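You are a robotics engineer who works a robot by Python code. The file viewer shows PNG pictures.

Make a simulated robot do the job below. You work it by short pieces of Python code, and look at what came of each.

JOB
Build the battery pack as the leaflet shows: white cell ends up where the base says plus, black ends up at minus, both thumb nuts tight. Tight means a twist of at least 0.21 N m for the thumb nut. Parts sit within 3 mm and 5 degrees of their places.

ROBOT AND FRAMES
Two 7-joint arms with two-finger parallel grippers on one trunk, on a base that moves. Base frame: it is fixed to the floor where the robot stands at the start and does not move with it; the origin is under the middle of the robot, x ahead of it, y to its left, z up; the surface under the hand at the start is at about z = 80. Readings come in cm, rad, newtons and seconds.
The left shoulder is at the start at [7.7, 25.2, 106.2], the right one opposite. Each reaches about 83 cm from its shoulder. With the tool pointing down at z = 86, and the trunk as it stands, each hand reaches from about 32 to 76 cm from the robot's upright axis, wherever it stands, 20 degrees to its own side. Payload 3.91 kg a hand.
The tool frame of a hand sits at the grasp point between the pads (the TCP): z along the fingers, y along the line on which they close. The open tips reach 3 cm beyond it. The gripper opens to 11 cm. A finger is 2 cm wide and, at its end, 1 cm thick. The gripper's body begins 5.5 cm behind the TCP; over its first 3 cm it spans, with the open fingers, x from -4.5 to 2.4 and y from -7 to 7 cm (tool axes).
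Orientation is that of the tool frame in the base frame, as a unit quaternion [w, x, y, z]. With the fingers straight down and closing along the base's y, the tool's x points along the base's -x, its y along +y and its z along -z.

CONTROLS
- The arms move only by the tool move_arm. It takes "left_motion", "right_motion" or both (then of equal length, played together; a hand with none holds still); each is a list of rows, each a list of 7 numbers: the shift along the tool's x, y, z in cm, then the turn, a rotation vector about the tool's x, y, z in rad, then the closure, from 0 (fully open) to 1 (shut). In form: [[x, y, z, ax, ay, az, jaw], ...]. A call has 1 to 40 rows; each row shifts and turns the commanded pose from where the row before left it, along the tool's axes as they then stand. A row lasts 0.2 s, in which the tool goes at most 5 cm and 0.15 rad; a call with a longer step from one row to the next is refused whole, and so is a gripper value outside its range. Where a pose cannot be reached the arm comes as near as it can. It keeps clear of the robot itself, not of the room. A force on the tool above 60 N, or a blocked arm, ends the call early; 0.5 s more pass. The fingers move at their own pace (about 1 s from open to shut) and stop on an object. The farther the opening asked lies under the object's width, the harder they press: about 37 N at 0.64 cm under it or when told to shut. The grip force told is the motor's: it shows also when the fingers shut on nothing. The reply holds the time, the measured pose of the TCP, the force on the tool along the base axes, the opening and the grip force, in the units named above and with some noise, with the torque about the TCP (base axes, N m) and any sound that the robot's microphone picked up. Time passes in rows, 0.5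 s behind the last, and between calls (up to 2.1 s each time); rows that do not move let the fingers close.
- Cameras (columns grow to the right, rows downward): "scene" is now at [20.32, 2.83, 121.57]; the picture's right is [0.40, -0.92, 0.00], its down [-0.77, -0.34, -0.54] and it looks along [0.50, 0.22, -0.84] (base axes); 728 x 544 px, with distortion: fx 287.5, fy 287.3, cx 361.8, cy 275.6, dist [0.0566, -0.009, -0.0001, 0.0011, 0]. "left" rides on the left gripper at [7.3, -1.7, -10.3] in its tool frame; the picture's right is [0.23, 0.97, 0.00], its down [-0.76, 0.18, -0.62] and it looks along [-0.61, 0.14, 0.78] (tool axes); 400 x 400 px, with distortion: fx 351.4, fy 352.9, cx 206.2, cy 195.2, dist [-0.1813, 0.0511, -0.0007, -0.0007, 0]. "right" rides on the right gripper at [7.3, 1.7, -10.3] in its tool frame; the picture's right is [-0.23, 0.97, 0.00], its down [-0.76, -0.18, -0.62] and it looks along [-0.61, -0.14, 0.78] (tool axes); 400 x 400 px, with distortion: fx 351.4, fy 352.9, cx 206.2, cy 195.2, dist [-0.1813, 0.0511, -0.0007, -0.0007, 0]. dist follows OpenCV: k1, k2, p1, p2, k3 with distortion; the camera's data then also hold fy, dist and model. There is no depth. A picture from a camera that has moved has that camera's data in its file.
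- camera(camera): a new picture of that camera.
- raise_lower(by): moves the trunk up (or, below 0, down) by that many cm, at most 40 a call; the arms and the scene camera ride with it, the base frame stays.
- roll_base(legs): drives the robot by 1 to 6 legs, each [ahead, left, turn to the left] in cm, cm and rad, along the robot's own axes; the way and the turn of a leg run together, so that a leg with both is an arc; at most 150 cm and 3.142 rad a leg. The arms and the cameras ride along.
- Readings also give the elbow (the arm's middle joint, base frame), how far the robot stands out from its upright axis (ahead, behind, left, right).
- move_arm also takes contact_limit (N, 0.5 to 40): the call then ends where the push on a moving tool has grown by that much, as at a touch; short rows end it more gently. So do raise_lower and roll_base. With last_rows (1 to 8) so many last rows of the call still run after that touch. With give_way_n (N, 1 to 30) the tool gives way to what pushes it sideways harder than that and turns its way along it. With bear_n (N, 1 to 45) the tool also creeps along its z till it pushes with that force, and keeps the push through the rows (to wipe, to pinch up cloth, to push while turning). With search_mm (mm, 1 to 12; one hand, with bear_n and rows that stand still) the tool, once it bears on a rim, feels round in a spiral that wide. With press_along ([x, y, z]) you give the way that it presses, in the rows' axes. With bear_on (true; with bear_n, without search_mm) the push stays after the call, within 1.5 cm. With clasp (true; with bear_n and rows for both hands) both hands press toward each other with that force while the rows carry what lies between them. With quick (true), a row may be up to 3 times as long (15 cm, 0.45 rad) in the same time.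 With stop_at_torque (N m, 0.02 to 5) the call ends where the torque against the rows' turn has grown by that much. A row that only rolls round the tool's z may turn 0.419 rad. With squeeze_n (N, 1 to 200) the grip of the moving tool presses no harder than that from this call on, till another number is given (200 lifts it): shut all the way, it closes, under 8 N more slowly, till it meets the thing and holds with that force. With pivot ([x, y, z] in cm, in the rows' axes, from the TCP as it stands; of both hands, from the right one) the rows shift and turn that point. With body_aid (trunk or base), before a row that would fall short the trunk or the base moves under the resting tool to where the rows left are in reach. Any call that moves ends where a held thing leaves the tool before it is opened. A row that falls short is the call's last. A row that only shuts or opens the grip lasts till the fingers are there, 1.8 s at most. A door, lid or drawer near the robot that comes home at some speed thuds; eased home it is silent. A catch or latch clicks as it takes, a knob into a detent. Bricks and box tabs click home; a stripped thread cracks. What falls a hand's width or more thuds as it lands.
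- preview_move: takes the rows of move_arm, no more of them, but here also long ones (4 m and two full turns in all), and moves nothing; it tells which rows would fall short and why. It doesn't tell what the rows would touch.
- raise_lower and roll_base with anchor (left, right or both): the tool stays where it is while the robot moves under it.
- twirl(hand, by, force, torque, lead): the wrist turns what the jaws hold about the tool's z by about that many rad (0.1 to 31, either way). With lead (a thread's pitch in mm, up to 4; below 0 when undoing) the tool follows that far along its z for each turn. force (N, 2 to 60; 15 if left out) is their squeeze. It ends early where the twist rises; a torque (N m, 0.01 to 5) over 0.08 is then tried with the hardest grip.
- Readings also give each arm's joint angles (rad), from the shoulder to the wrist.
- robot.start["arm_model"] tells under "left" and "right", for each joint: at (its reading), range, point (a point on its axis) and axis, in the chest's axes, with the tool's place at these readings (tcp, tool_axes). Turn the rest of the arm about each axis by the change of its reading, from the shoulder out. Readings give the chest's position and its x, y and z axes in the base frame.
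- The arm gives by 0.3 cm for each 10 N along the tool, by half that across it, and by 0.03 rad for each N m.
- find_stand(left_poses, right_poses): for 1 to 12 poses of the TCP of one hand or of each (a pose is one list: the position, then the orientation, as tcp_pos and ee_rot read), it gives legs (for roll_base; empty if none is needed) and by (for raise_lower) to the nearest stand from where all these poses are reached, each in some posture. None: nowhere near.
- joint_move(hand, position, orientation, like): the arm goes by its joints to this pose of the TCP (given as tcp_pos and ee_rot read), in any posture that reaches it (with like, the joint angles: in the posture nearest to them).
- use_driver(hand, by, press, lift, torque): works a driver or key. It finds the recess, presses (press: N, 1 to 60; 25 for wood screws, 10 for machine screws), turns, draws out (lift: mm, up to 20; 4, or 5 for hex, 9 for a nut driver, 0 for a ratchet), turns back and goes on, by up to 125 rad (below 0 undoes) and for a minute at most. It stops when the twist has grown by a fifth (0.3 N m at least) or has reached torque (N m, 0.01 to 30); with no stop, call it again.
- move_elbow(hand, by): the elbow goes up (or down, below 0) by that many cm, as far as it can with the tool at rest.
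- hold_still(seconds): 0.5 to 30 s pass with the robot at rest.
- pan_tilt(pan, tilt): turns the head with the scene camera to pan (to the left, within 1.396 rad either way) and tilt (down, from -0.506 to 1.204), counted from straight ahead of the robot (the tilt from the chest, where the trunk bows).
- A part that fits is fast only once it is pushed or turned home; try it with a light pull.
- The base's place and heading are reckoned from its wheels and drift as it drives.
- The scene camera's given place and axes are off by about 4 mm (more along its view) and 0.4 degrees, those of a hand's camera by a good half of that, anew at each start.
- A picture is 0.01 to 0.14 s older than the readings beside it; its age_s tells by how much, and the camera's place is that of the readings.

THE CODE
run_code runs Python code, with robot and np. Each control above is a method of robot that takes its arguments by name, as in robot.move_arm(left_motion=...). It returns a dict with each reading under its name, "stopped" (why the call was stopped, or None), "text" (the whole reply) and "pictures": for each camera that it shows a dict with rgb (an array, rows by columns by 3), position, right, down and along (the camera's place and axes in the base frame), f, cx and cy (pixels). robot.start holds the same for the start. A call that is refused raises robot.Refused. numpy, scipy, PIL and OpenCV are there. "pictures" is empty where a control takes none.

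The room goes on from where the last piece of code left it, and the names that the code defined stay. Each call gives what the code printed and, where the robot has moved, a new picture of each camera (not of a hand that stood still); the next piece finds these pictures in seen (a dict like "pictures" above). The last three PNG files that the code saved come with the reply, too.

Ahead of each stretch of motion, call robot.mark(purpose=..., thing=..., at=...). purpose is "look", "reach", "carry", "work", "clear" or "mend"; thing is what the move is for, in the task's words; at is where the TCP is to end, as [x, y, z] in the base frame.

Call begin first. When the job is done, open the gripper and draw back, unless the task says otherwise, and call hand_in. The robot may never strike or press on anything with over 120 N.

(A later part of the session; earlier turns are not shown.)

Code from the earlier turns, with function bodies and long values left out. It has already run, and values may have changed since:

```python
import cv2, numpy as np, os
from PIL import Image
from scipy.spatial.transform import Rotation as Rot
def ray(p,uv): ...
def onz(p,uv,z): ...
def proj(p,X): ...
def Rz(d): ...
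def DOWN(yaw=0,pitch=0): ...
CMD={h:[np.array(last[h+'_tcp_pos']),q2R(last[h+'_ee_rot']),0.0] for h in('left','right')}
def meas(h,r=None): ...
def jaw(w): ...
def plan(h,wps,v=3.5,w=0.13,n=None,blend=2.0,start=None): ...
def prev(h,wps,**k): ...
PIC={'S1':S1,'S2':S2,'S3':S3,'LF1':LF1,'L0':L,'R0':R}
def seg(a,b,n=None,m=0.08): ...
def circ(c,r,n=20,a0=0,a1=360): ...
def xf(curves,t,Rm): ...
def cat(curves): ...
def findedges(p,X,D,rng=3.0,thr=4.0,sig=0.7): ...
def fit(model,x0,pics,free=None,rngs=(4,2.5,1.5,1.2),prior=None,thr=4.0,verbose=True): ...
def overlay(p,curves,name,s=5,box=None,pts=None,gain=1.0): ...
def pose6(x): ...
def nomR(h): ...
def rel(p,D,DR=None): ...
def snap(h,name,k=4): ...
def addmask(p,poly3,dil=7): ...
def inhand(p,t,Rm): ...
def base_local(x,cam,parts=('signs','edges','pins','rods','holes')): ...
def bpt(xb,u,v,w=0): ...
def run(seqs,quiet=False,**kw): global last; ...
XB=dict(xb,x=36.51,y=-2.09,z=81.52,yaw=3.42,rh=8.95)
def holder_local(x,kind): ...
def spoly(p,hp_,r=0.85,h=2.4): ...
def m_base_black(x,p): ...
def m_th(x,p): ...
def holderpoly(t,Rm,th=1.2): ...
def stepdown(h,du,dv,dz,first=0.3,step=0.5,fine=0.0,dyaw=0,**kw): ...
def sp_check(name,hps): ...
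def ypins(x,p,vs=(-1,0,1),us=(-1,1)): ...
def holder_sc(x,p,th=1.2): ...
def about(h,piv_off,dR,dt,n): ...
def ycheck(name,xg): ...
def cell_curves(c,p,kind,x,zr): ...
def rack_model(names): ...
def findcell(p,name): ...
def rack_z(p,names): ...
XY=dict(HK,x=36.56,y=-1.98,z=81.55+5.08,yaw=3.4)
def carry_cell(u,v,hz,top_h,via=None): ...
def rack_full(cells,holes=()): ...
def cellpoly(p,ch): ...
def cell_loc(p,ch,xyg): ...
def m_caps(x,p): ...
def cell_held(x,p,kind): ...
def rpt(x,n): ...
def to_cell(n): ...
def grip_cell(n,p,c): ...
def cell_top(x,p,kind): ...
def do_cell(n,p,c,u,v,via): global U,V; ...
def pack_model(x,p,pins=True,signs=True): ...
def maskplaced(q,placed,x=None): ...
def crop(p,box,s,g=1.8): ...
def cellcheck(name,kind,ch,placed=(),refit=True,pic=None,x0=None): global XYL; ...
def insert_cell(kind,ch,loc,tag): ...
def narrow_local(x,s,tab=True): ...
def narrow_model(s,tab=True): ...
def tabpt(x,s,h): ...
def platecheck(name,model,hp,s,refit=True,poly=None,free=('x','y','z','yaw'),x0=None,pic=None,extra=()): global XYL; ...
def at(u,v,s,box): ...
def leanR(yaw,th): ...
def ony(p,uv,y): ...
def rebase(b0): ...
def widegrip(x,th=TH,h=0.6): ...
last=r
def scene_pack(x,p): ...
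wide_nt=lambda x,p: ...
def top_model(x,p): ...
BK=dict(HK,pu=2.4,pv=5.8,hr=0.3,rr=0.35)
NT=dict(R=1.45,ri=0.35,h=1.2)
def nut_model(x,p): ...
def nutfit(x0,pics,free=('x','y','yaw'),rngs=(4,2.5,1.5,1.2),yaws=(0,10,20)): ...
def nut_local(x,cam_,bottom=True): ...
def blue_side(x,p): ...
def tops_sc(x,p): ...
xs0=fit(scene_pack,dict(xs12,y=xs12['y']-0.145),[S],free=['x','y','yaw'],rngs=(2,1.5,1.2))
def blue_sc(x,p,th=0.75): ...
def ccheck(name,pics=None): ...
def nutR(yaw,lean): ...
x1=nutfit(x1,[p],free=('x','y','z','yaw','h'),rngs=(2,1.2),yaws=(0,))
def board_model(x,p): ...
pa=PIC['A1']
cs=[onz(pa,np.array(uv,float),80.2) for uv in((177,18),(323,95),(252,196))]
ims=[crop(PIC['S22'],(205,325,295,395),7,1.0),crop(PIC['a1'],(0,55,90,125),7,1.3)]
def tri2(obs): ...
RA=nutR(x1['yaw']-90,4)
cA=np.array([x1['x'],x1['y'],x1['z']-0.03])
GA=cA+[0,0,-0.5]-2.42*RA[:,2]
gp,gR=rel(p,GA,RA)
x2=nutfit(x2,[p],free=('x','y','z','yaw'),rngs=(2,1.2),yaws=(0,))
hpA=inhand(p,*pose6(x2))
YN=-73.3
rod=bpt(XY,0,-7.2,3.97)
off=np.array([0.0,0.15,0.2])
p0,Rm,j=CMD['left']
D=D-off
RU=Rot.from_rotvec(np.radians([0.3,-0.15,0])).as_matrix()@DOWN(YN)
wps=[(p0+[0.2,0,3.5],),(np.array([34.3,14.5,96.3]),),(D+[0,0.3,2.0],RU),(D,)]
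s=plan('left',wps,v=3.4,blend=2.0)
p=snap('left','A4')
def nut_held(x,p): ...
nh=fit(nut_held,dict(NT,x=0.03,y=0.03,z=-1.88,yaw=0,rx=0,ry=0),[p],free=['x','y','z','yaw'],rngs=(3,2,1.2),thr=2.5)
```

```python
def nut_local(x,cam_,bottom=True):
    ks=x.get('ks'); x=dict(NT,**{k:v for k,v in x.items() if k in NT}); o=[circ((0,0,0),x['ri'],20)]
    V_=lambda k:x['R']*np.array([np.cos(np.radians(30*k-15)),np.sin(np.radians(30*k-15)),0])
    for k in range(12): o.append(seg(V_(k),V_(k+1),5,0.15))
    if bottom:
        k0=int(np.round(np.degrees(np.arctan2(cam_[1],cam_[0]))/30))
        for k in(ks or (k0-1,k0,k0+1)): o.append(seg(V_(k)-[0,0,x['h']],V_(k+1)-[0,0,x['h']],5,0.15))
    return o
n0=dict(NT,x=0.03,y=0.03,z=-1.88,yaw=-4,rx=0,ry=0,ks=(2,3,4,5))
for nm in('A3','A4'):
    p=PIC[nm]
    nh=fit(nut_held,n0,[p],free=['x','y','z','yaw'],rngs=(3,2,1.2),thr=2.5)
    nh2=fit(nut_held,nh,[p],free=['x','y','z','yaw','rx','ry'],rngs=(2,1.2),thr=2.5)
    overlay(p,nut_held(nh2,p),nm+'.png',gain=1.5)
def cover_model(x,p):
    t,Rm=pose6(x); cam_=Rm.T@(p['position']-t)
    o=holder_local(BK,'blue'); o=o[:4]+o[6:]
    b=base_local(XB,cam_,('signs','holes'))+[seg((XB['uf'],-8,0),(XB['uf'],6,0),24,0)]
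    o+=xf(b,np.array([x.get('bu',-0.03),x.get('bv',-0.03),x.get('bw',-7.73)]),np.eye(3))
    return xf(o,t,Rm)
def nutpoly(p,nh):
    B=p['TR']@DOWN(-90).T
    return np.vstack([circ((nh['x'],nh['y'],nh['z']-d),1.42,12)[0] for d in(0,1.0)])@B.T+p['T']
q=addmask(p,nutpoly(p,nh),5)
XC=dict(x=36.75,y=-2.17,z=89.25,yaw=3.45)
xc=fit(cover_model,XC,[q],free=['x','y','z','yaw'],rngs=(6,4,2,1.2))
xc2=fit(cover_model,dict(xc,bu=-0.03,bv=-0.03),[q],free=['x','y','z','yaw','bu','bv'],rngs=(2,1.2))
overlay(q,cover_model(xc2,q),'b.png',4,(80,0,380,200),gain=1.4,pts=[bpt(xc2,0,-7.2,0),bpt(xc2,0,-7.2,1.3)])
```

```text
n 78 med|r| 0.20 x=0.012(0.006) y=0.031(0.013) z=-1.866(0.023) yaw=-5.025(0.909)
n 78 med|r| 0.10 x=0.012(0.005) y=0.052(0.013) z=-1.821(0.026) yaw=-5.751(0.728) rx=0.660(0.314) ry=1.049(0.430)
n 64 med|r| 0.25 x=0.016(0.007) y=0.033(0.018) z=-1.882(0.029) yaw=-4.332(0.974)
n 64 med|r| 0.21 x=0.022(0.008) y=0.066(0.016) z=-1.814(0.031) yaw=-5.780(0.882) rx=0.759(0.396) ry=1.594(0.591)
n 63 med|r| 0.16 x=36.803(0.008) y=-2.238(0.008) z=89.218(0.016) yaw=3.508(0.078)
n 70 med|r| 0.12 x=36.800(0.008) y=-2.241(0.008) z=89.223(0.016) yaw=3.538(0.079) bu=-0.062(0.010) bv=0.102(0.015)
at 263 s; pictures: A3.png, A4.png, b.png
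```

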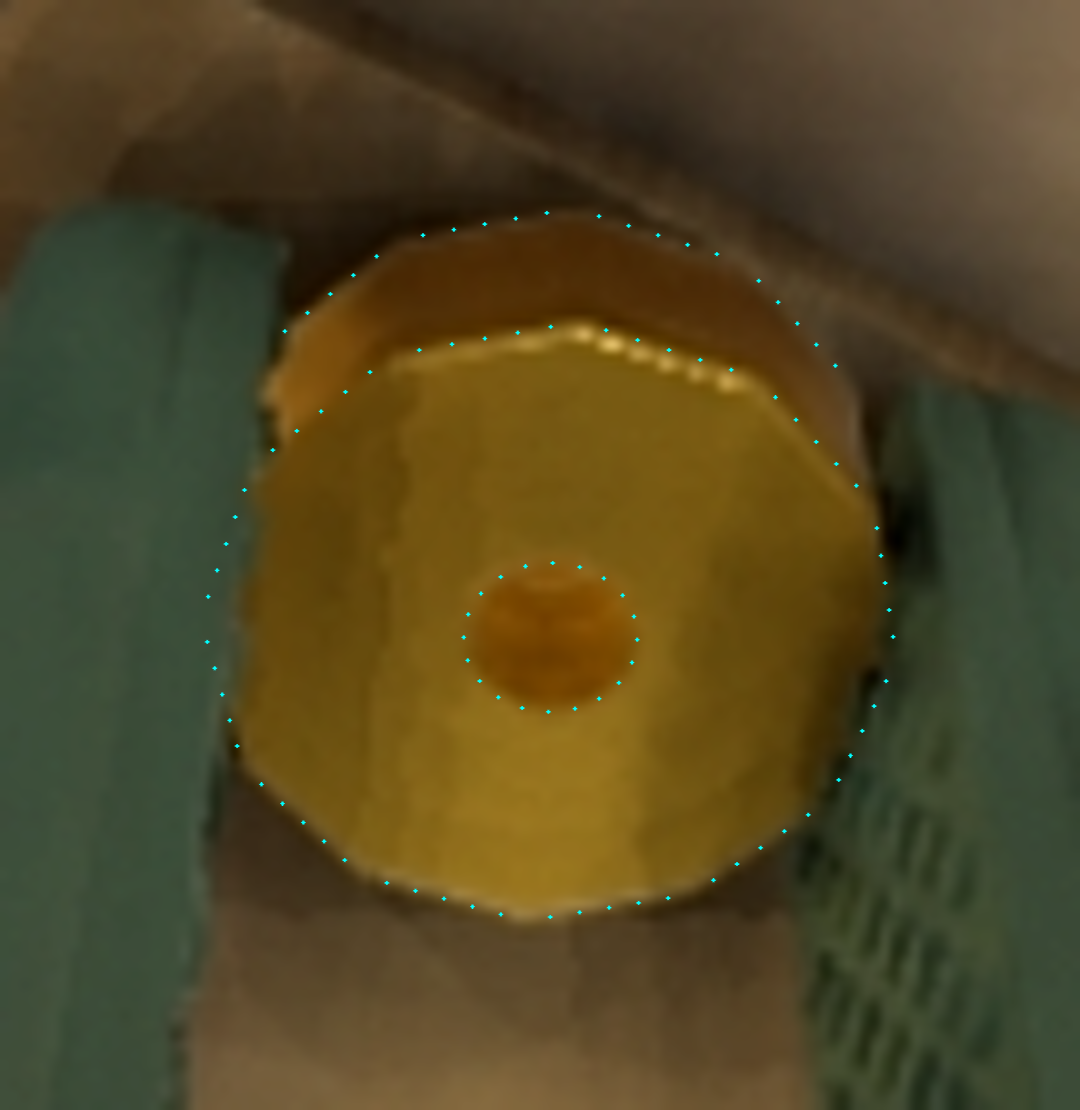

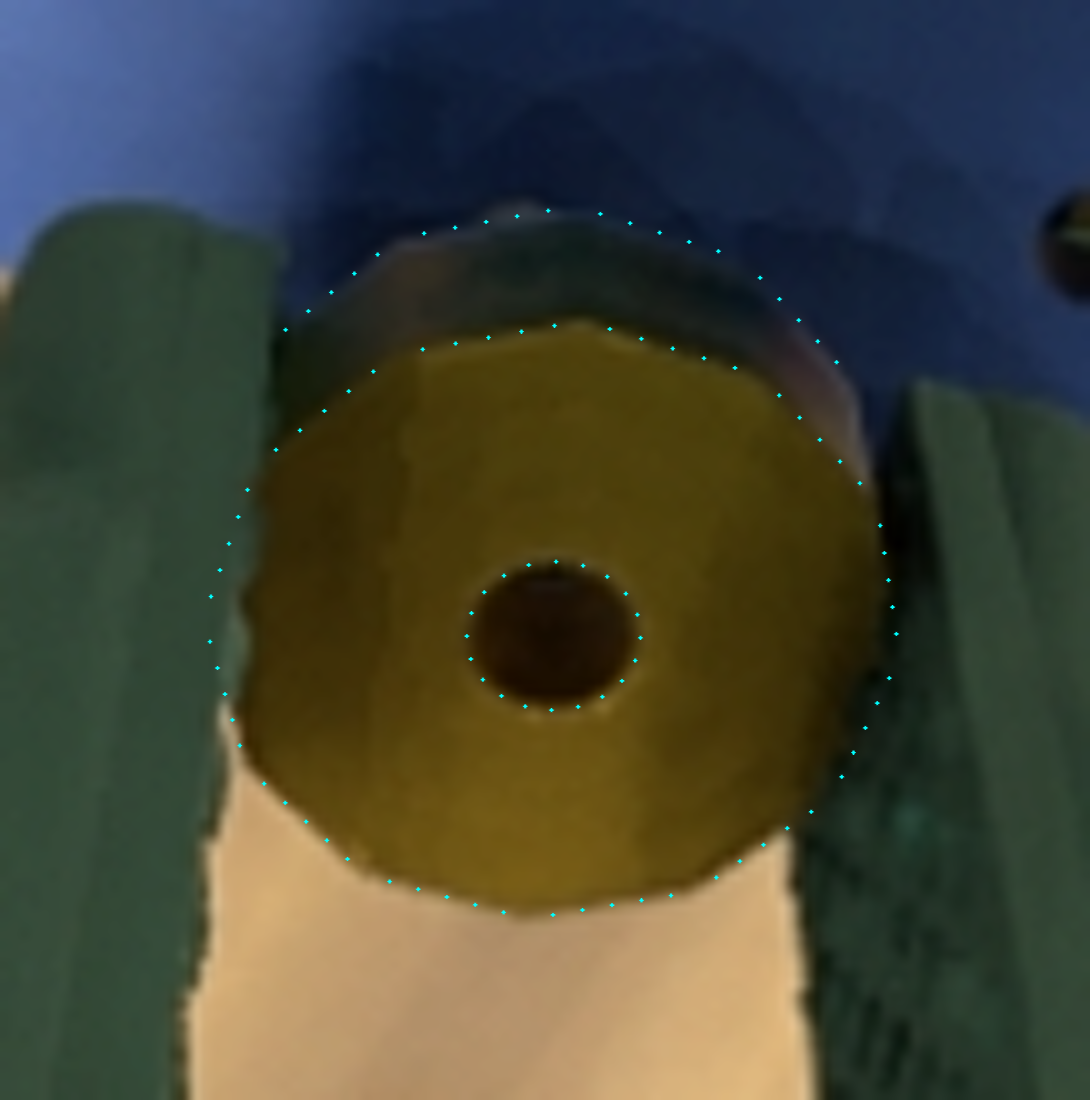

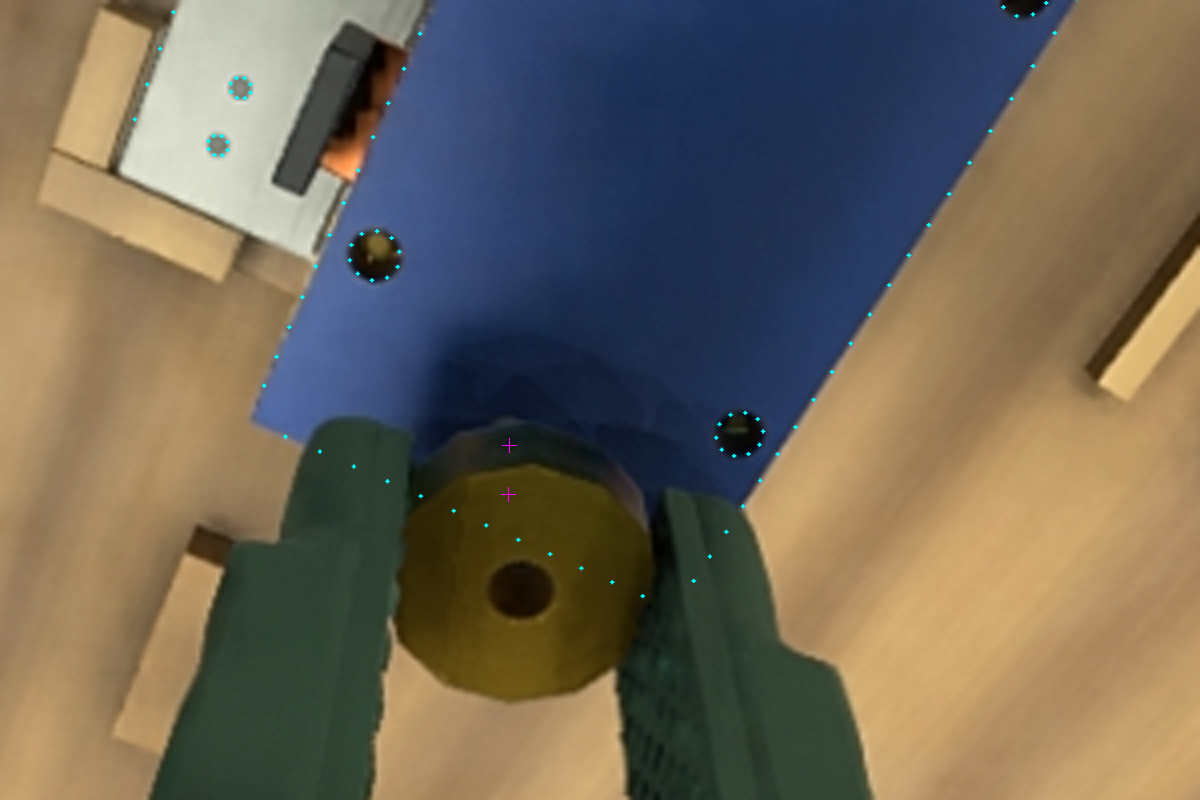

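```python
nhA=dict(nh,x=0.015,y=0.04,z=-1.85)
def nutcheck(name,nh,side,pic=None,x0=None):
    global XC
    p=pic or snap('left',name); q=addmask(p,nutpoly(p,nh),5)
    xc=fit(lambda x,p:xf(holder_local(BK,'blue')[:4]+holder_local(BK,'blue')[6:],*pose6(x)),x0 or XC,[q],free=['x','y','z','yaw'],rngs=(6,4,2,1.2))
    t,Rm=pose6(xc); B=p['TR']@DOWN(-90).T
    top=Rm.T@(p['T']+B@[nh['x'],nh['y'],nh['z']]-t)-[0,side*7.2,0]; bot=Rm.T@(p['T']+B@[nh['x'],nh['y'],nh['z']-1.6]-t)-[0,side*7.2,0]
    print('nut top',top,'foot',bot,'tool z',Rm.T@p['TR'][:,2])
    overlay(q,cover_model(xc,q)+nut_held(nh,p),'a.png',4,(60,0,380,220),gain=1.4)
    return top,bot
top,bot=nutcheck('A4',nhA,-1,pic=p)
```

```text
n 50 med|r| 0.09 x=36.797(0.008) y=-2.239(0.009) z=89.226(0.016) yaw=3.556(0.080)
nut top [0.08 0.12 3.56] foot [0.08 0.12 1.96] tool z [-0.  0. -1.]
at 263 s; pictures: a.png
```

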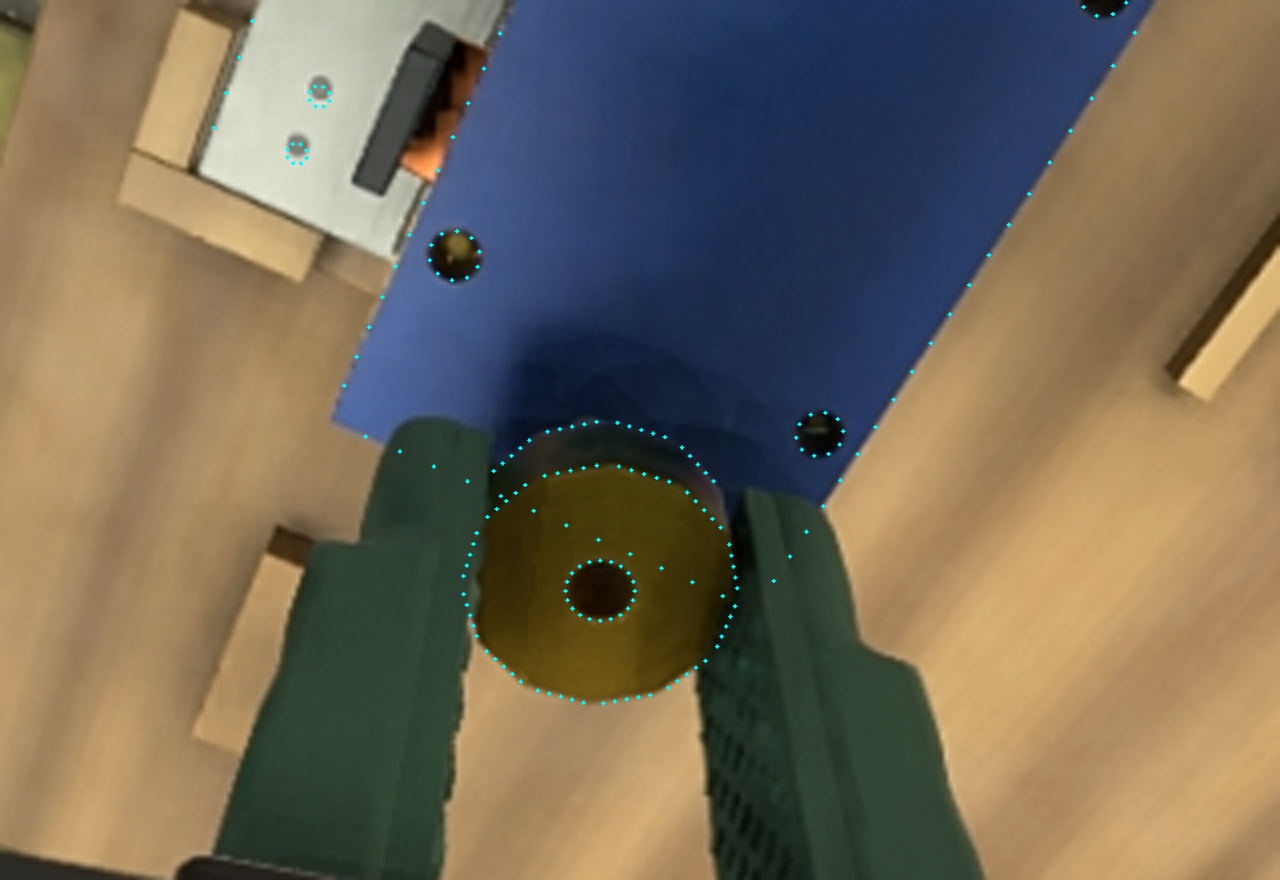

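```python
r=stepdown('left',-0.09,-0.07,1.7,first=0.25,step=0.2,contact_limit=3)
top,bot=nutcheck('A5',nhA,-1)
```

```text
left t 266.1 pos [37.21 -9.41 93.18] err [0.18 0.17 0.38] rerr(deg) [-0.26  0.4  -0.03] F [-1.8, -0.6, -0.1] M [-0.02, 0.02, 0.01] open 2.48 grip 36.4
STOPPED: stopped in row 9 (left hand): the force on the tool changed by as much as was asked; the commanded pose now lies on the row's line, as far along as the tool got
  | left joints allow a turn about the tool's z of: [3.491, -2.618] / stopped in row 9 (left hand): the force on the tool changed by as much as was asked; the commanded pose now lies on the row's line, as far along as the tool got
A5 T [37.08 -9.3  93.18] T-cmd [0.05 0.28 0.23] rot [-0.3   0.35  0.2 ] T-tcp [-0.13  0.11 -0.  ]
n 56 med|r| 0.16 x=36.672(0.008) y=-2.184(0.006) z=89.289(0.015) yaw=3.501(0.073)
nut top [-0.03  0.11  2.04] foot [-0.03  0.11  0.44] tool z [-0.  0. -1.]
at 266 s; pictures: scene, left, a.png
```

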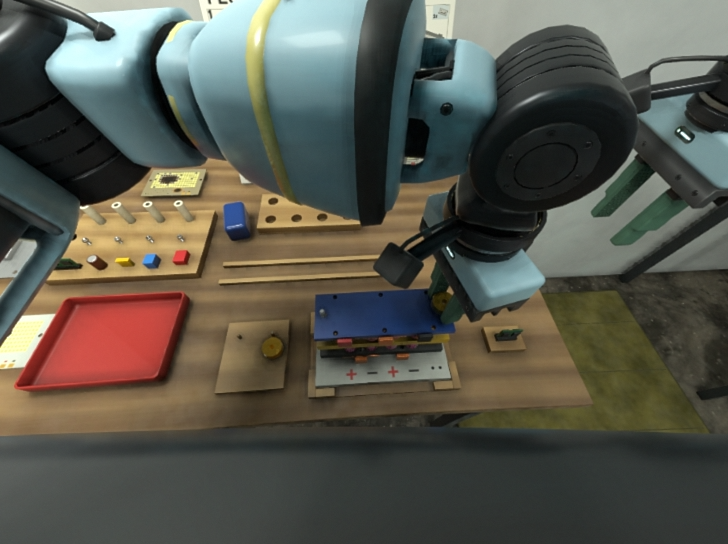

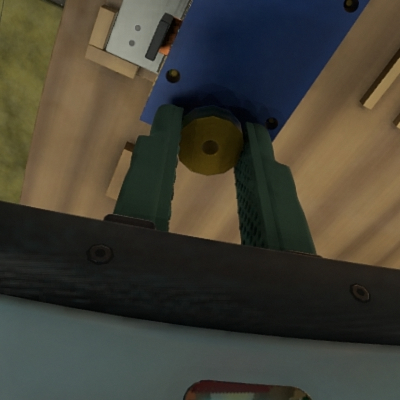

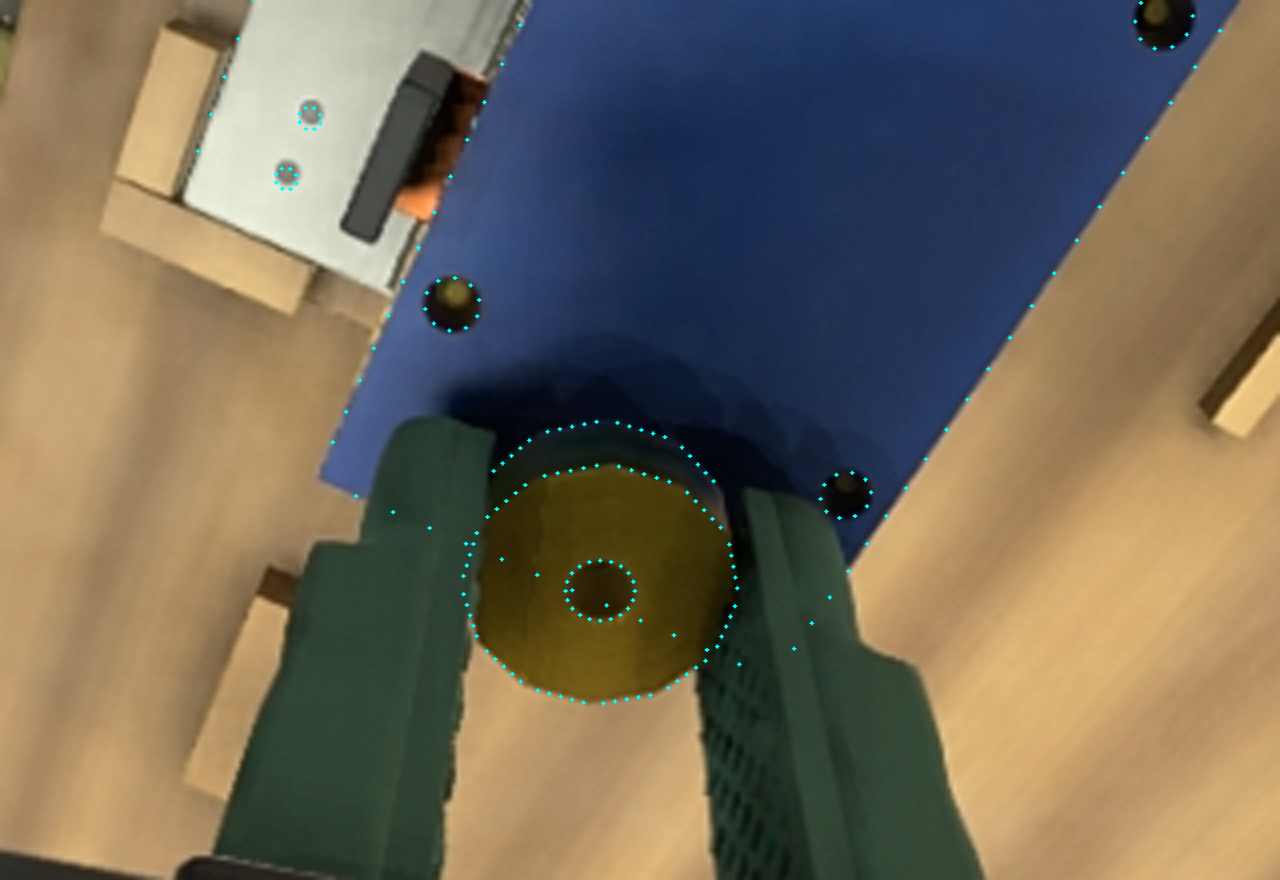

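```python
robot.mark(purpose='work',thing='thumb nut',at=[37.2,-9.4,92.8])
def tw_(h,**k):
    global last
    m0=meas(h); off=m0[0]-CMD[h][0]; dR=m0[1]@CMD[h][1].T
    r=robot.twirl(hand=h,**k); last=r
    print('\n'.join(l for l in r['text'].split('\n') if not l.startswith(('right' if h=='left' else 'left','chest','stands','head','trunk','robot x'))))
    m1=meas(h); yaw=np.degrees(np.arctan2(-m1[1][1,0],-m1[1][0,0])); yaw0=np.degrees(np.arctan2(-m0[1][1,0],-m0[1][0,0]))
    CMD[h]=[np.array([CMD[h][0][0],CMD[h][0][1],m1[0][2]-off[2]]),CMD[h][1]@Rz(-(yaw-yaw0)),jaw(r[h+'_opening'])]
    print('yaw',yaw,'pos',m1[0]); return r
r=tw_('left',by=6.3,lead=1.0,force=15,torque=0.06)
```

```text
clock: 283.1
left_tcp_pos: [36.94, -9.28, 92.97]
left_ee_rot: [0.002, 0.801, -0.599, -0.001]
left_contact_force: [0.5, -0.2, -0.3]
left_mean force: [0.24, 0.05, 0.09]
left_moment: [-0.02, 0.0, 0.03]
left_opening: 4.05
left_gripper_force: 0.0
left_joint angles: [2.028, -0.065, -1.297, 1.766, 1.52, -1.862, -2.616]
left_elbow: [41.09, 19.85, 103.62]
fingers rolled: 6.283
strokes: 3
yaw 106.42070075581398 pos [36.94 -9.28 92.97]
at 283 s; pictures: scene, left
```

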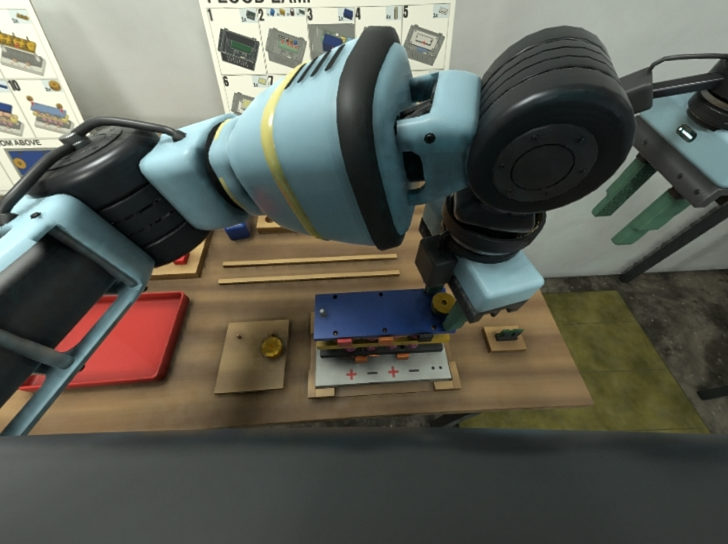

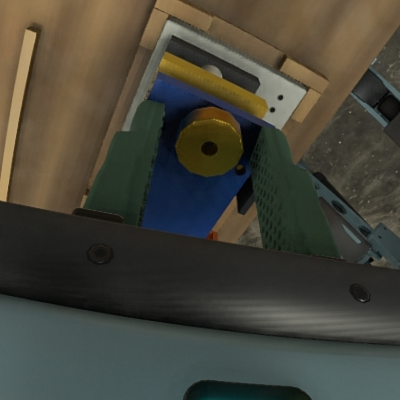

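```python
def nutstate(name,side,pic=None,z0=1.95):
    p=pic or snap('left',name)
    c=bpt(XC,0,side*7.2,z0); az=np.degrees(np.arctan2(*(p['position']-c)[1::-1]))
    best=None
    for y0 in(0,10,20):
        k0=int(np.round((az-y0)/30))
        x=dict(NT,x=p['T'][0],y=p['T'][1],z=p['T'][2]-1.85,yaw=y0,ks=(k0-1,k0,k0+1))
        x=fit(nut_model,x,[p],free=['x','y','yaw'],rngs=(6,4,2.5),thr=2.5,verbose=False)
        x=fit(nut_model,x,[p],free=['x','y','z','yaw'],rngs=(2,1.2),thr=2.5,verbose=False)
        e,n,ok=findedges(p,*cat(nut_model(x,p)),rng=1.2,thr=2.5); sc=np.exp(-(((proj(p,cat(nut_model(x,p))[0])-e)*n).sum(1)[ok]/0.3)**2).sum()
        if best is None or sc>best[0]: best=(sc,x)
    xn=best[1]
    q=addmask(p,np.vstack([circ((xn['x'],xn['y'],xn['z']-d),1.42,12)[0] for d in(0,1.0)]),3)
    def m(x,p):
        o=holder_local(BK,'blue'); o=o[:4]+o[6:]
        o+=[seg((-2.95,side*8.3,-2.67),(2.95,side*8.3,-2.67),14)] if side*(Rz(-3.45)@(p['position']-c))[1]>3 else []
        return xf(o,*pose6(x))
    xc=fit(m,dict(XC,x=XC['x']+xn['x']-c[0],y=XC['y']+xn['y']-c[1]),[q],free=['x','y','z','yaw'],rngs=(5,3,2,1.2))
    t,Rm=pose6(xc); print('score %.0f nut top'%best[0],Rm.T@(pose6(xn)[0]-t)-[0,side*7.2,0],'nut yaw %.1f'%(xn['yaw']%30),'in tool',p['TR'].T@(pose6(xn)[0]-p['T']),'abs',pose6(xn)[0])
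    overlay(q,m(xc,q)+nut_model(xn,p),'a.png',5,(100,0,340,220),gain=1.4)
    return xn,xc
xn,xc=nutstate('A6',-1)
```

```text
A6 T [36.98 -9.22 93.07] T-cmd [-0.05  0.36  0.33] rot [-0.43  0.4   0.07] T-tcp [0.04 0.06 0.1 ]
n 41 med|r| 0.10 x=36.517(0.016) y=-1.960(0.011) z=89.264(0.029) yaw=3.491(0.110)
score 55 nut top [-0.02 -0.01  1.86] nut yaw 10.2 in tool [-0.07  0.01  1.94] abs [36.94 -9.16 91.13]
at 283 s; pictures: a.png
```

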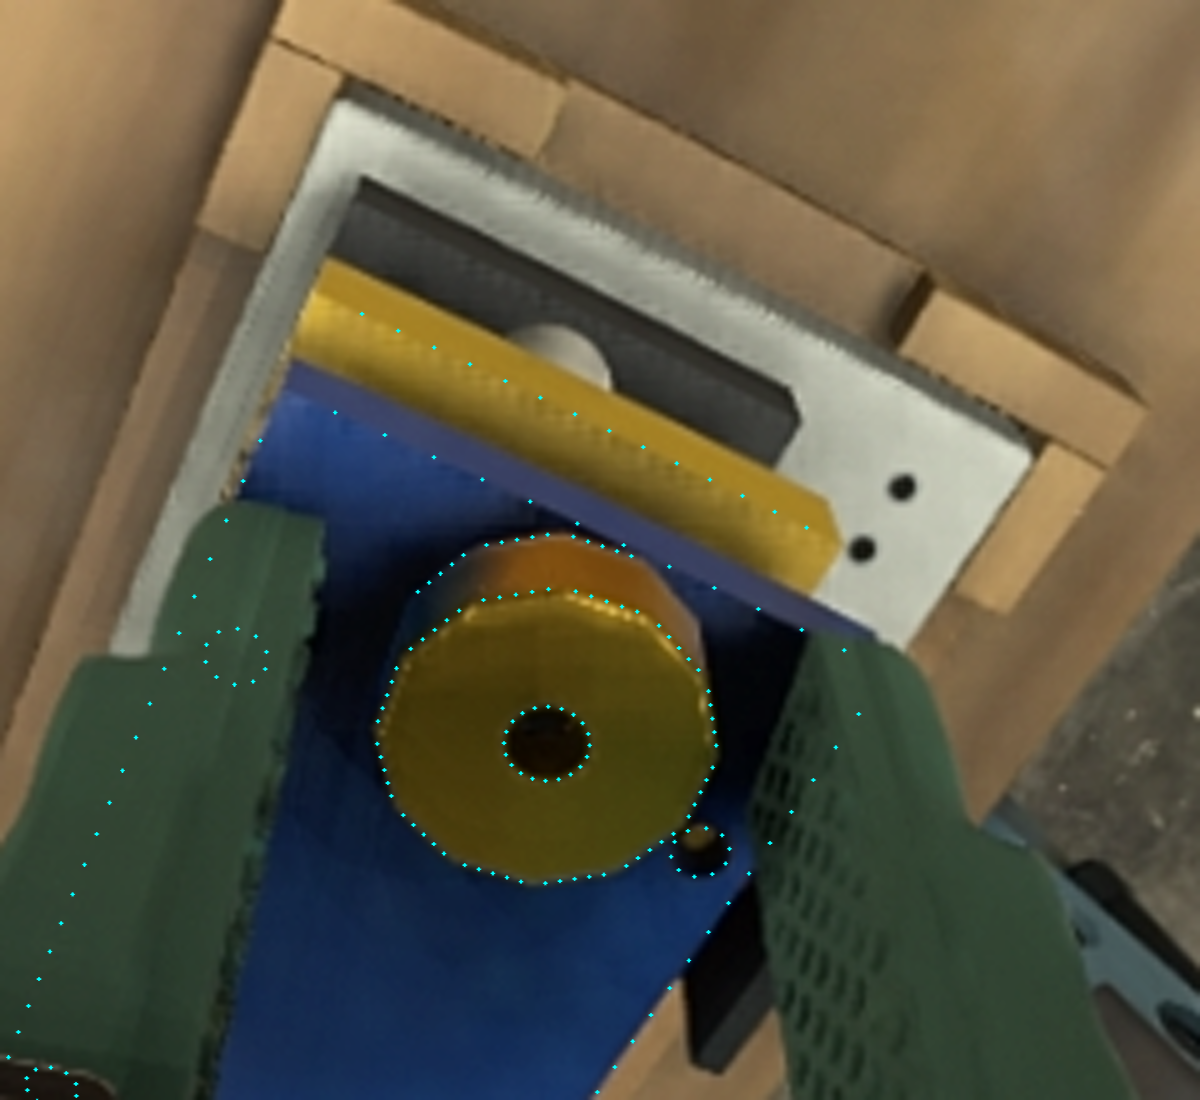

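```python
r=tw_('left',by=25,lead=1.0,force=15,torque=0.06)
xn,xc=nutstate('A7',-1)
```

```text
clock: 342.1
left_tcp_pos: [36.82, -9.31, 92.92]
left_ee_rot: [-0.001, 0.797, -0.604, -0.006]
left_contact_force: [0.0, -0.2, -0.9]
left_mean force: [-0.09, 0.15, 0.15]
left_moment: [-0.03, 0.02, 0.02]
left_opening: 4.05
left_gripper_force: 0.0
left_joint angles: [1.965, -0.089, -1.25, 1.763, 1.468, -1.937, -2.634]
left_elbow: [40.59, 19.39, 101.3]
fingers rolled: 15.708
strokes: 6
yaw 105.68550694181025 pos [36.82 -9.31 92.92]
A7 T [36.91 -9.4  92.76] T-cmd [-0.12  0.17  0.07] rot [0.27 0.58 0.05] T-tcp [ 0.09 -0.09 -0.16]
n 39 med|r| 0.13 x=36.506(0.017) y=-2.148(0.013) z=89.128(0.029) yaw=2.983(0.115)
score 59 nut top [-0.01 -0.01  1.6 ] nut yaw 9.0 in tool [-0.04  0.01  2.04] abs [36.88 -9.35 90.73]
at 342 s; pictures: scene, a.png
```

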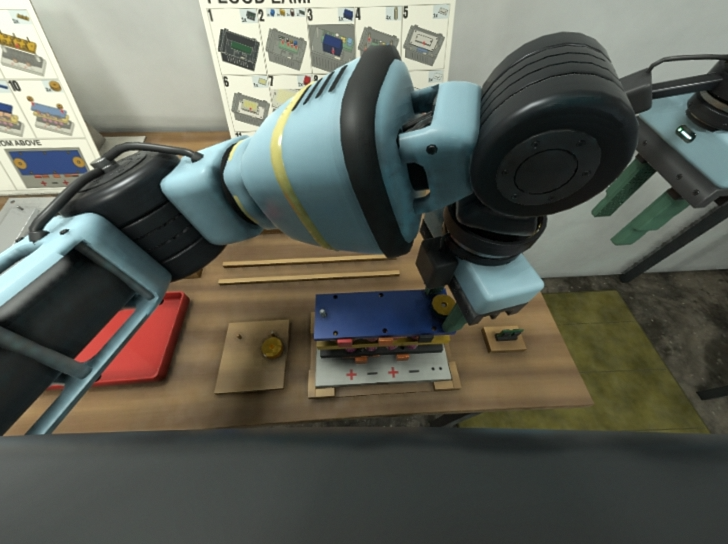

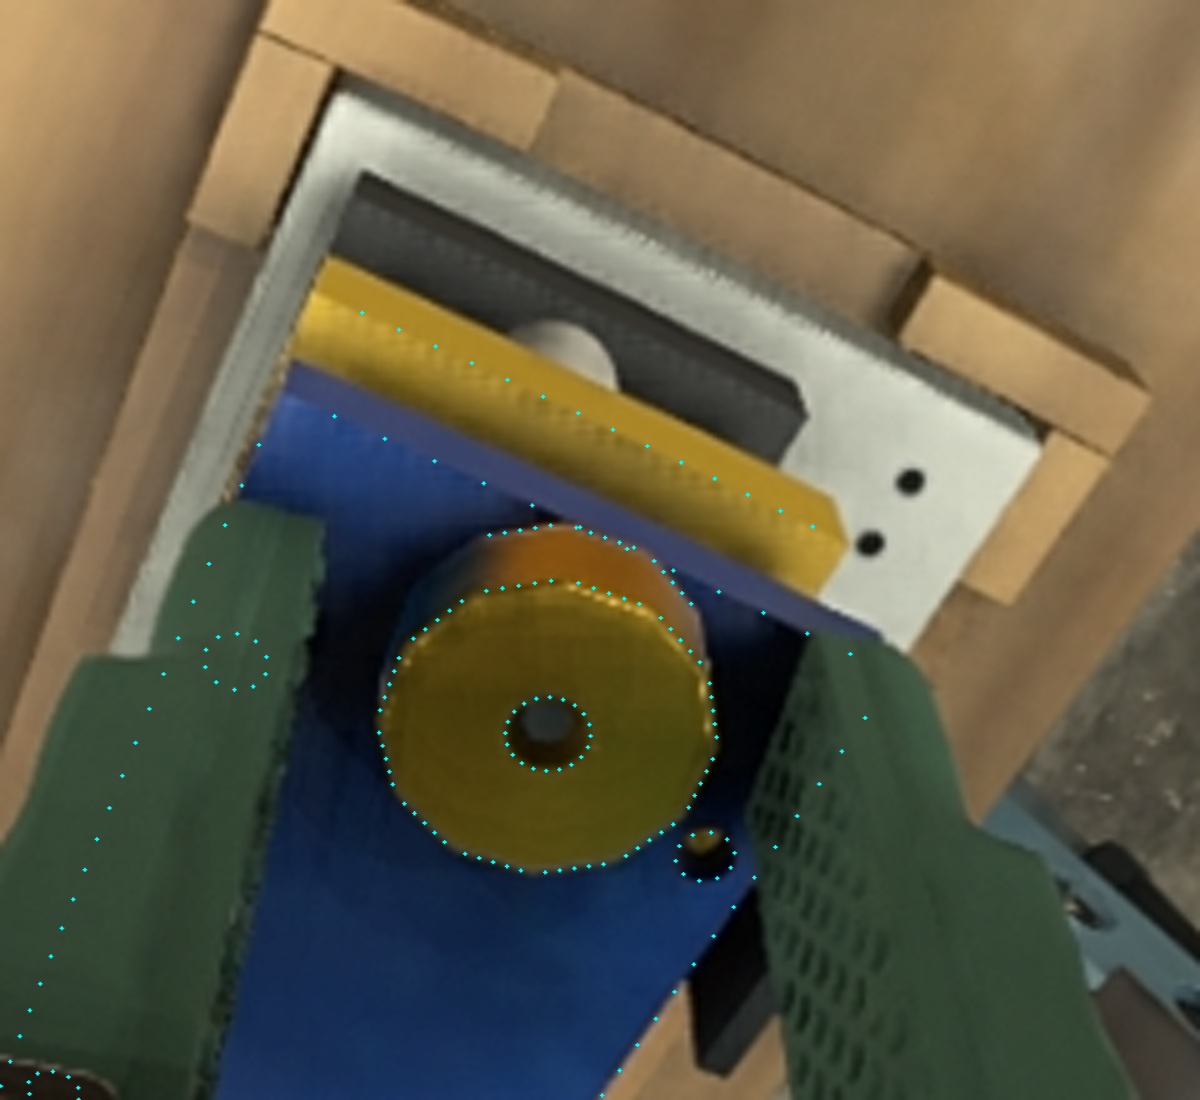

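```python
print(r['stopped'], [k for k in r if not k.startswith(('left','right'))])
r=tw_('left',by=9.4,lead=1.0,force=15,torque=0.06)
print(r['stopped'])
xn,xc=nutstate('A8',-1)
S=snap('scene','S25'); Image.fromarray(crop(S,(300,270,540,400),5.5,1.2)).save('b.png')
```

```text
None ['stopped', 'text', 'clock', 'trunk travel left (down, up)', 'robot x, y, heading', 'stands out', 'chest position', 'chest axes', 'head pan, tilt', 'fingers rolled', 'strokes', 'pictures']
clock: 380.8
left_tcp_pos: [36.81, -9.5, 92.77]
left_ee_rot: [-0.006, 0.803, -0.595, -0.004]
left_contact_force: [-1.1, -0.2, -0.1]
left_mean force: [0.04, -0.13, -0.01]
left_moment: [0.01, -0.02, 0.01]
left_opening: 3.94
left_gripper_force: 0.1
left_joint angles: [1.969, -0.093, -1.257, 1.761, 1.466, -1.936, -2.609]
left_elbow: [40.58, 19.26, 101.4]
fingers rolled: 9.407
strokes: 4
yaw 106.92712652111803 pos [36.81 -9.5  92.77]
None
A8 T [36.9  -9.38 92.82] T-cmd [-0.13  0.2   0.28] rot [ 0.36  0.16 -0.01] T-tcp [0.09 0.12 0.05]
n 34 med|r| 0.20 x=36.429(0.018) y=-2.011(0.015) z=89.201(0.027) yaw=3.778(0.140)
score 57 nut top [-0.04 -0.05  1.52] nut yaw 9.7 in tool [-0.11  0.01  2.1 ] abs [36.87 -9.25 90.72]
at 381 s; pictures: scene, a.png, b.png
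```

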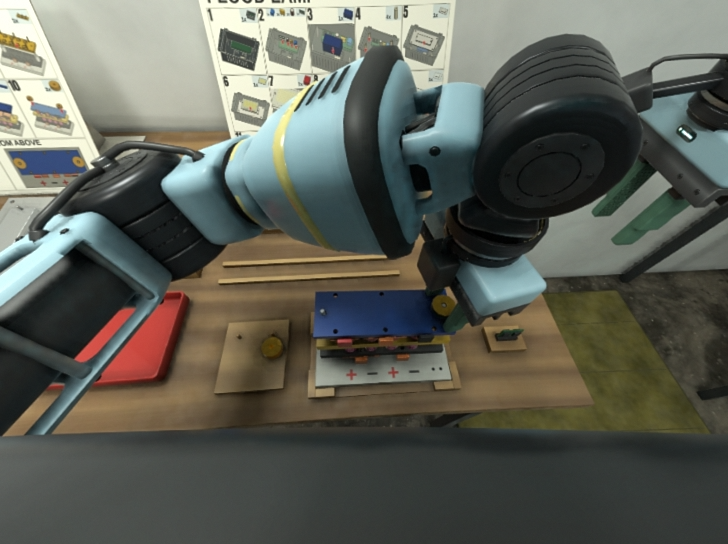

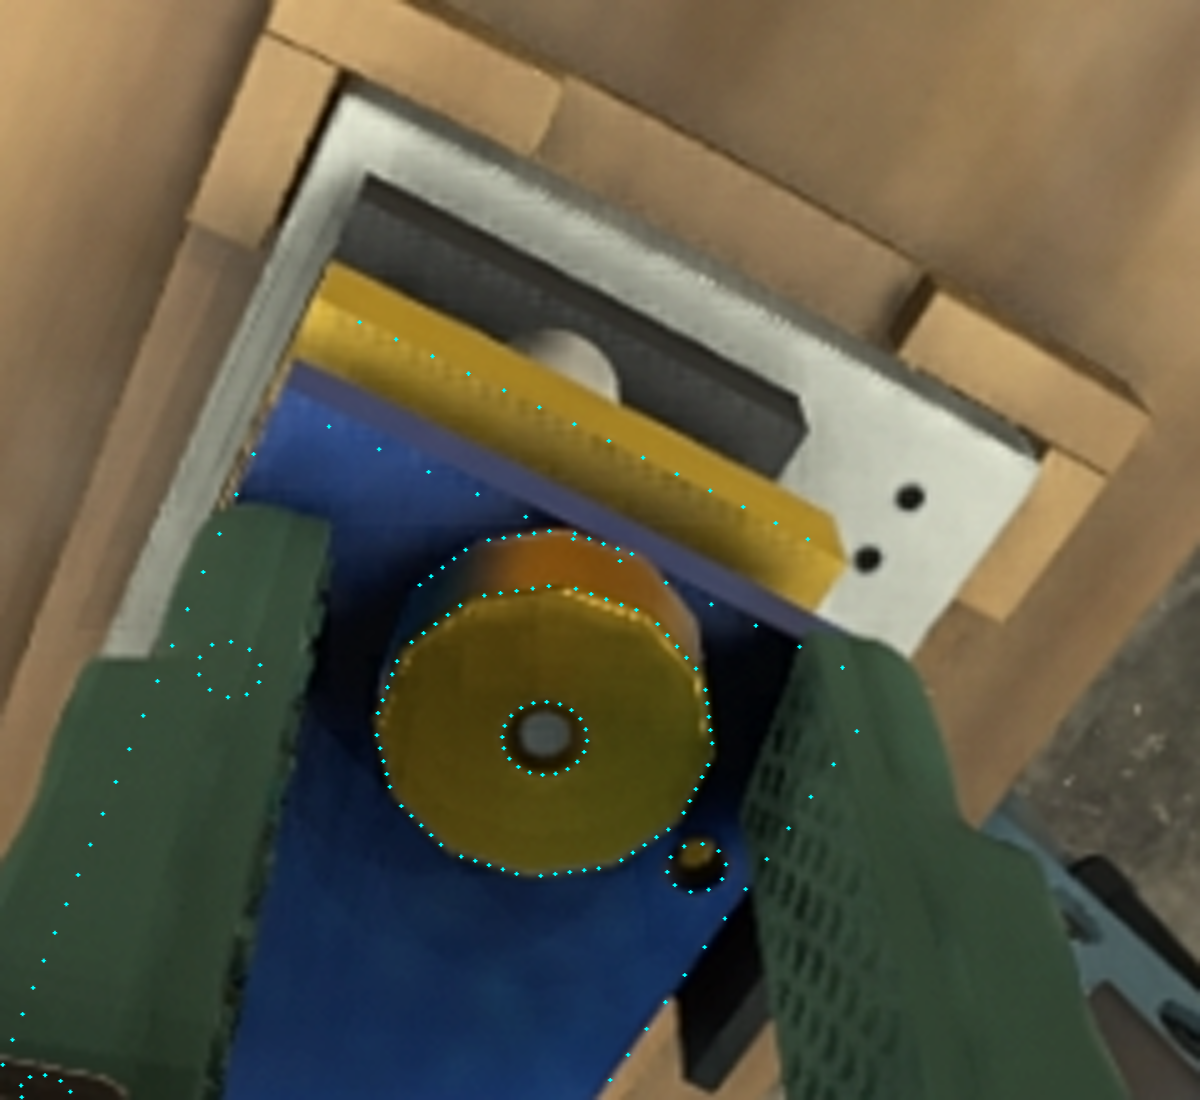

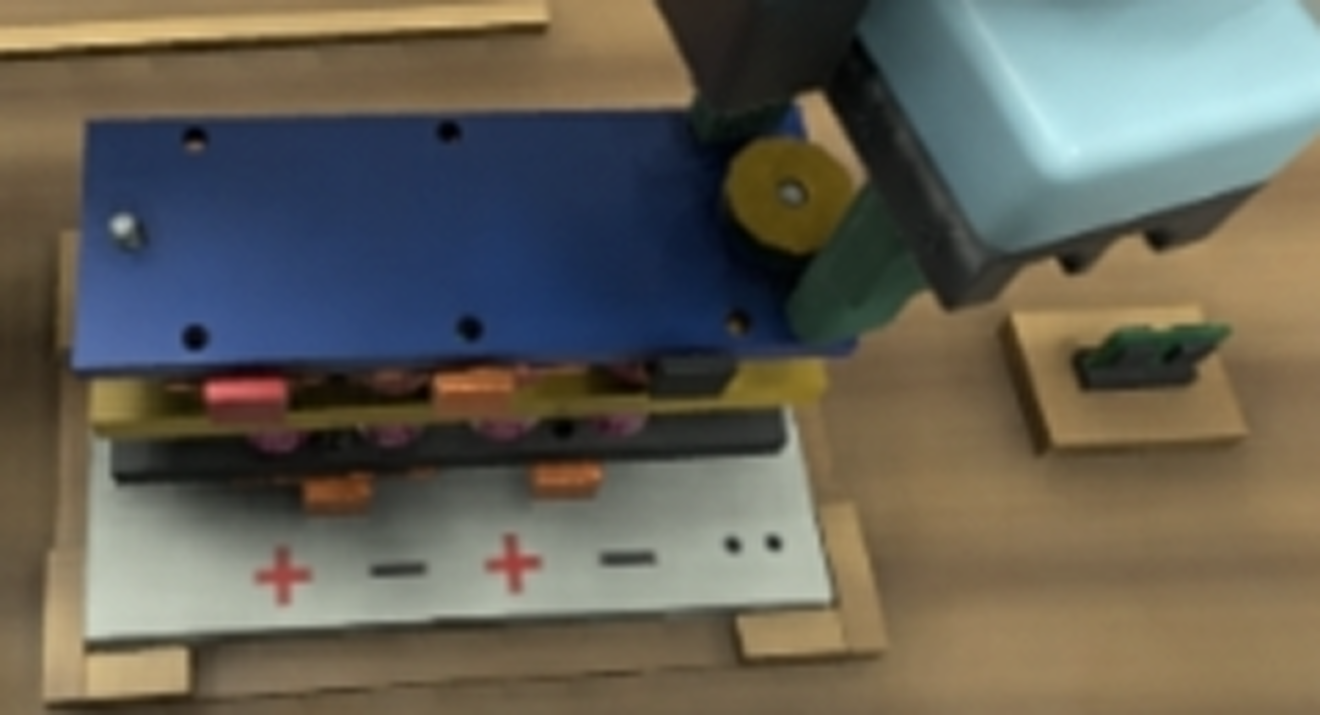

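```python
def cov_sc(x,p):
    o=[circ((s*2.4,v,0),0.285,10) for s,v in x['holes']]
    o+=[seg((-2.95,8.3,0),(2.95,8.3,0),12),seg((2.95,8.3,0),(2.95,-3,0),20)]
    return xf(o,*pose6(x))
def covertilt(S,holes=((1,5.8),(-1,5.8),(-1,-5.8),(1,0),(-1,0)),rx0=0,name='b.png'):
    xs_=fit(scene_pack,xs0,[S],free=['x','y','yaw'],rngs=(2,1.5,1.2))
    x0=dict(x=xs_['x'],y=xs_['y']-0.03,z=89.37+np.radians(rx0)*5.5,yaw=xs_['yaw']+0.1,rx=rx0,holes=holes)
    x=fit(cov_sc,x0,[S],free=['z','rx'],rngs=(3,2,1.2))
    t,Rm=pose6(x); print('cover top z at left rod %.2f, right rod %.2f'%((t+Rm@[0,7.2,0])[2],(t+Rm@[0,-7.2,0])[2]))
    overlay(S,cov_sc(x,S)+scene_pack(xs_,S),name,8,(300,275,470,400)); return x
covertilt(PIC['S24'],name='a.png'); covertilt(PIC['S25'],rx0=2.5)
```

```text
n 100 med|r| 0.07 x=36.753(0.006) y=-2.607(0.011) yaw=3.422(0.080)
n 71 med|r| 0.13 z=89.460(0.018) rx=-0.668(0.240)
cover top z at left rod 89.38, right rod 89.54
n 100 med|r| 0.07 x=36.672(0.006) y=-2.648(0.011) yaw=2.923(0.077)
n 79 med|r| 0.30 z=89.677(0.021) rx=2.461(0.282)
cover top z at left rod 89.99, right rod 89.37
at 381 s; pictures: a.png, b.png
```

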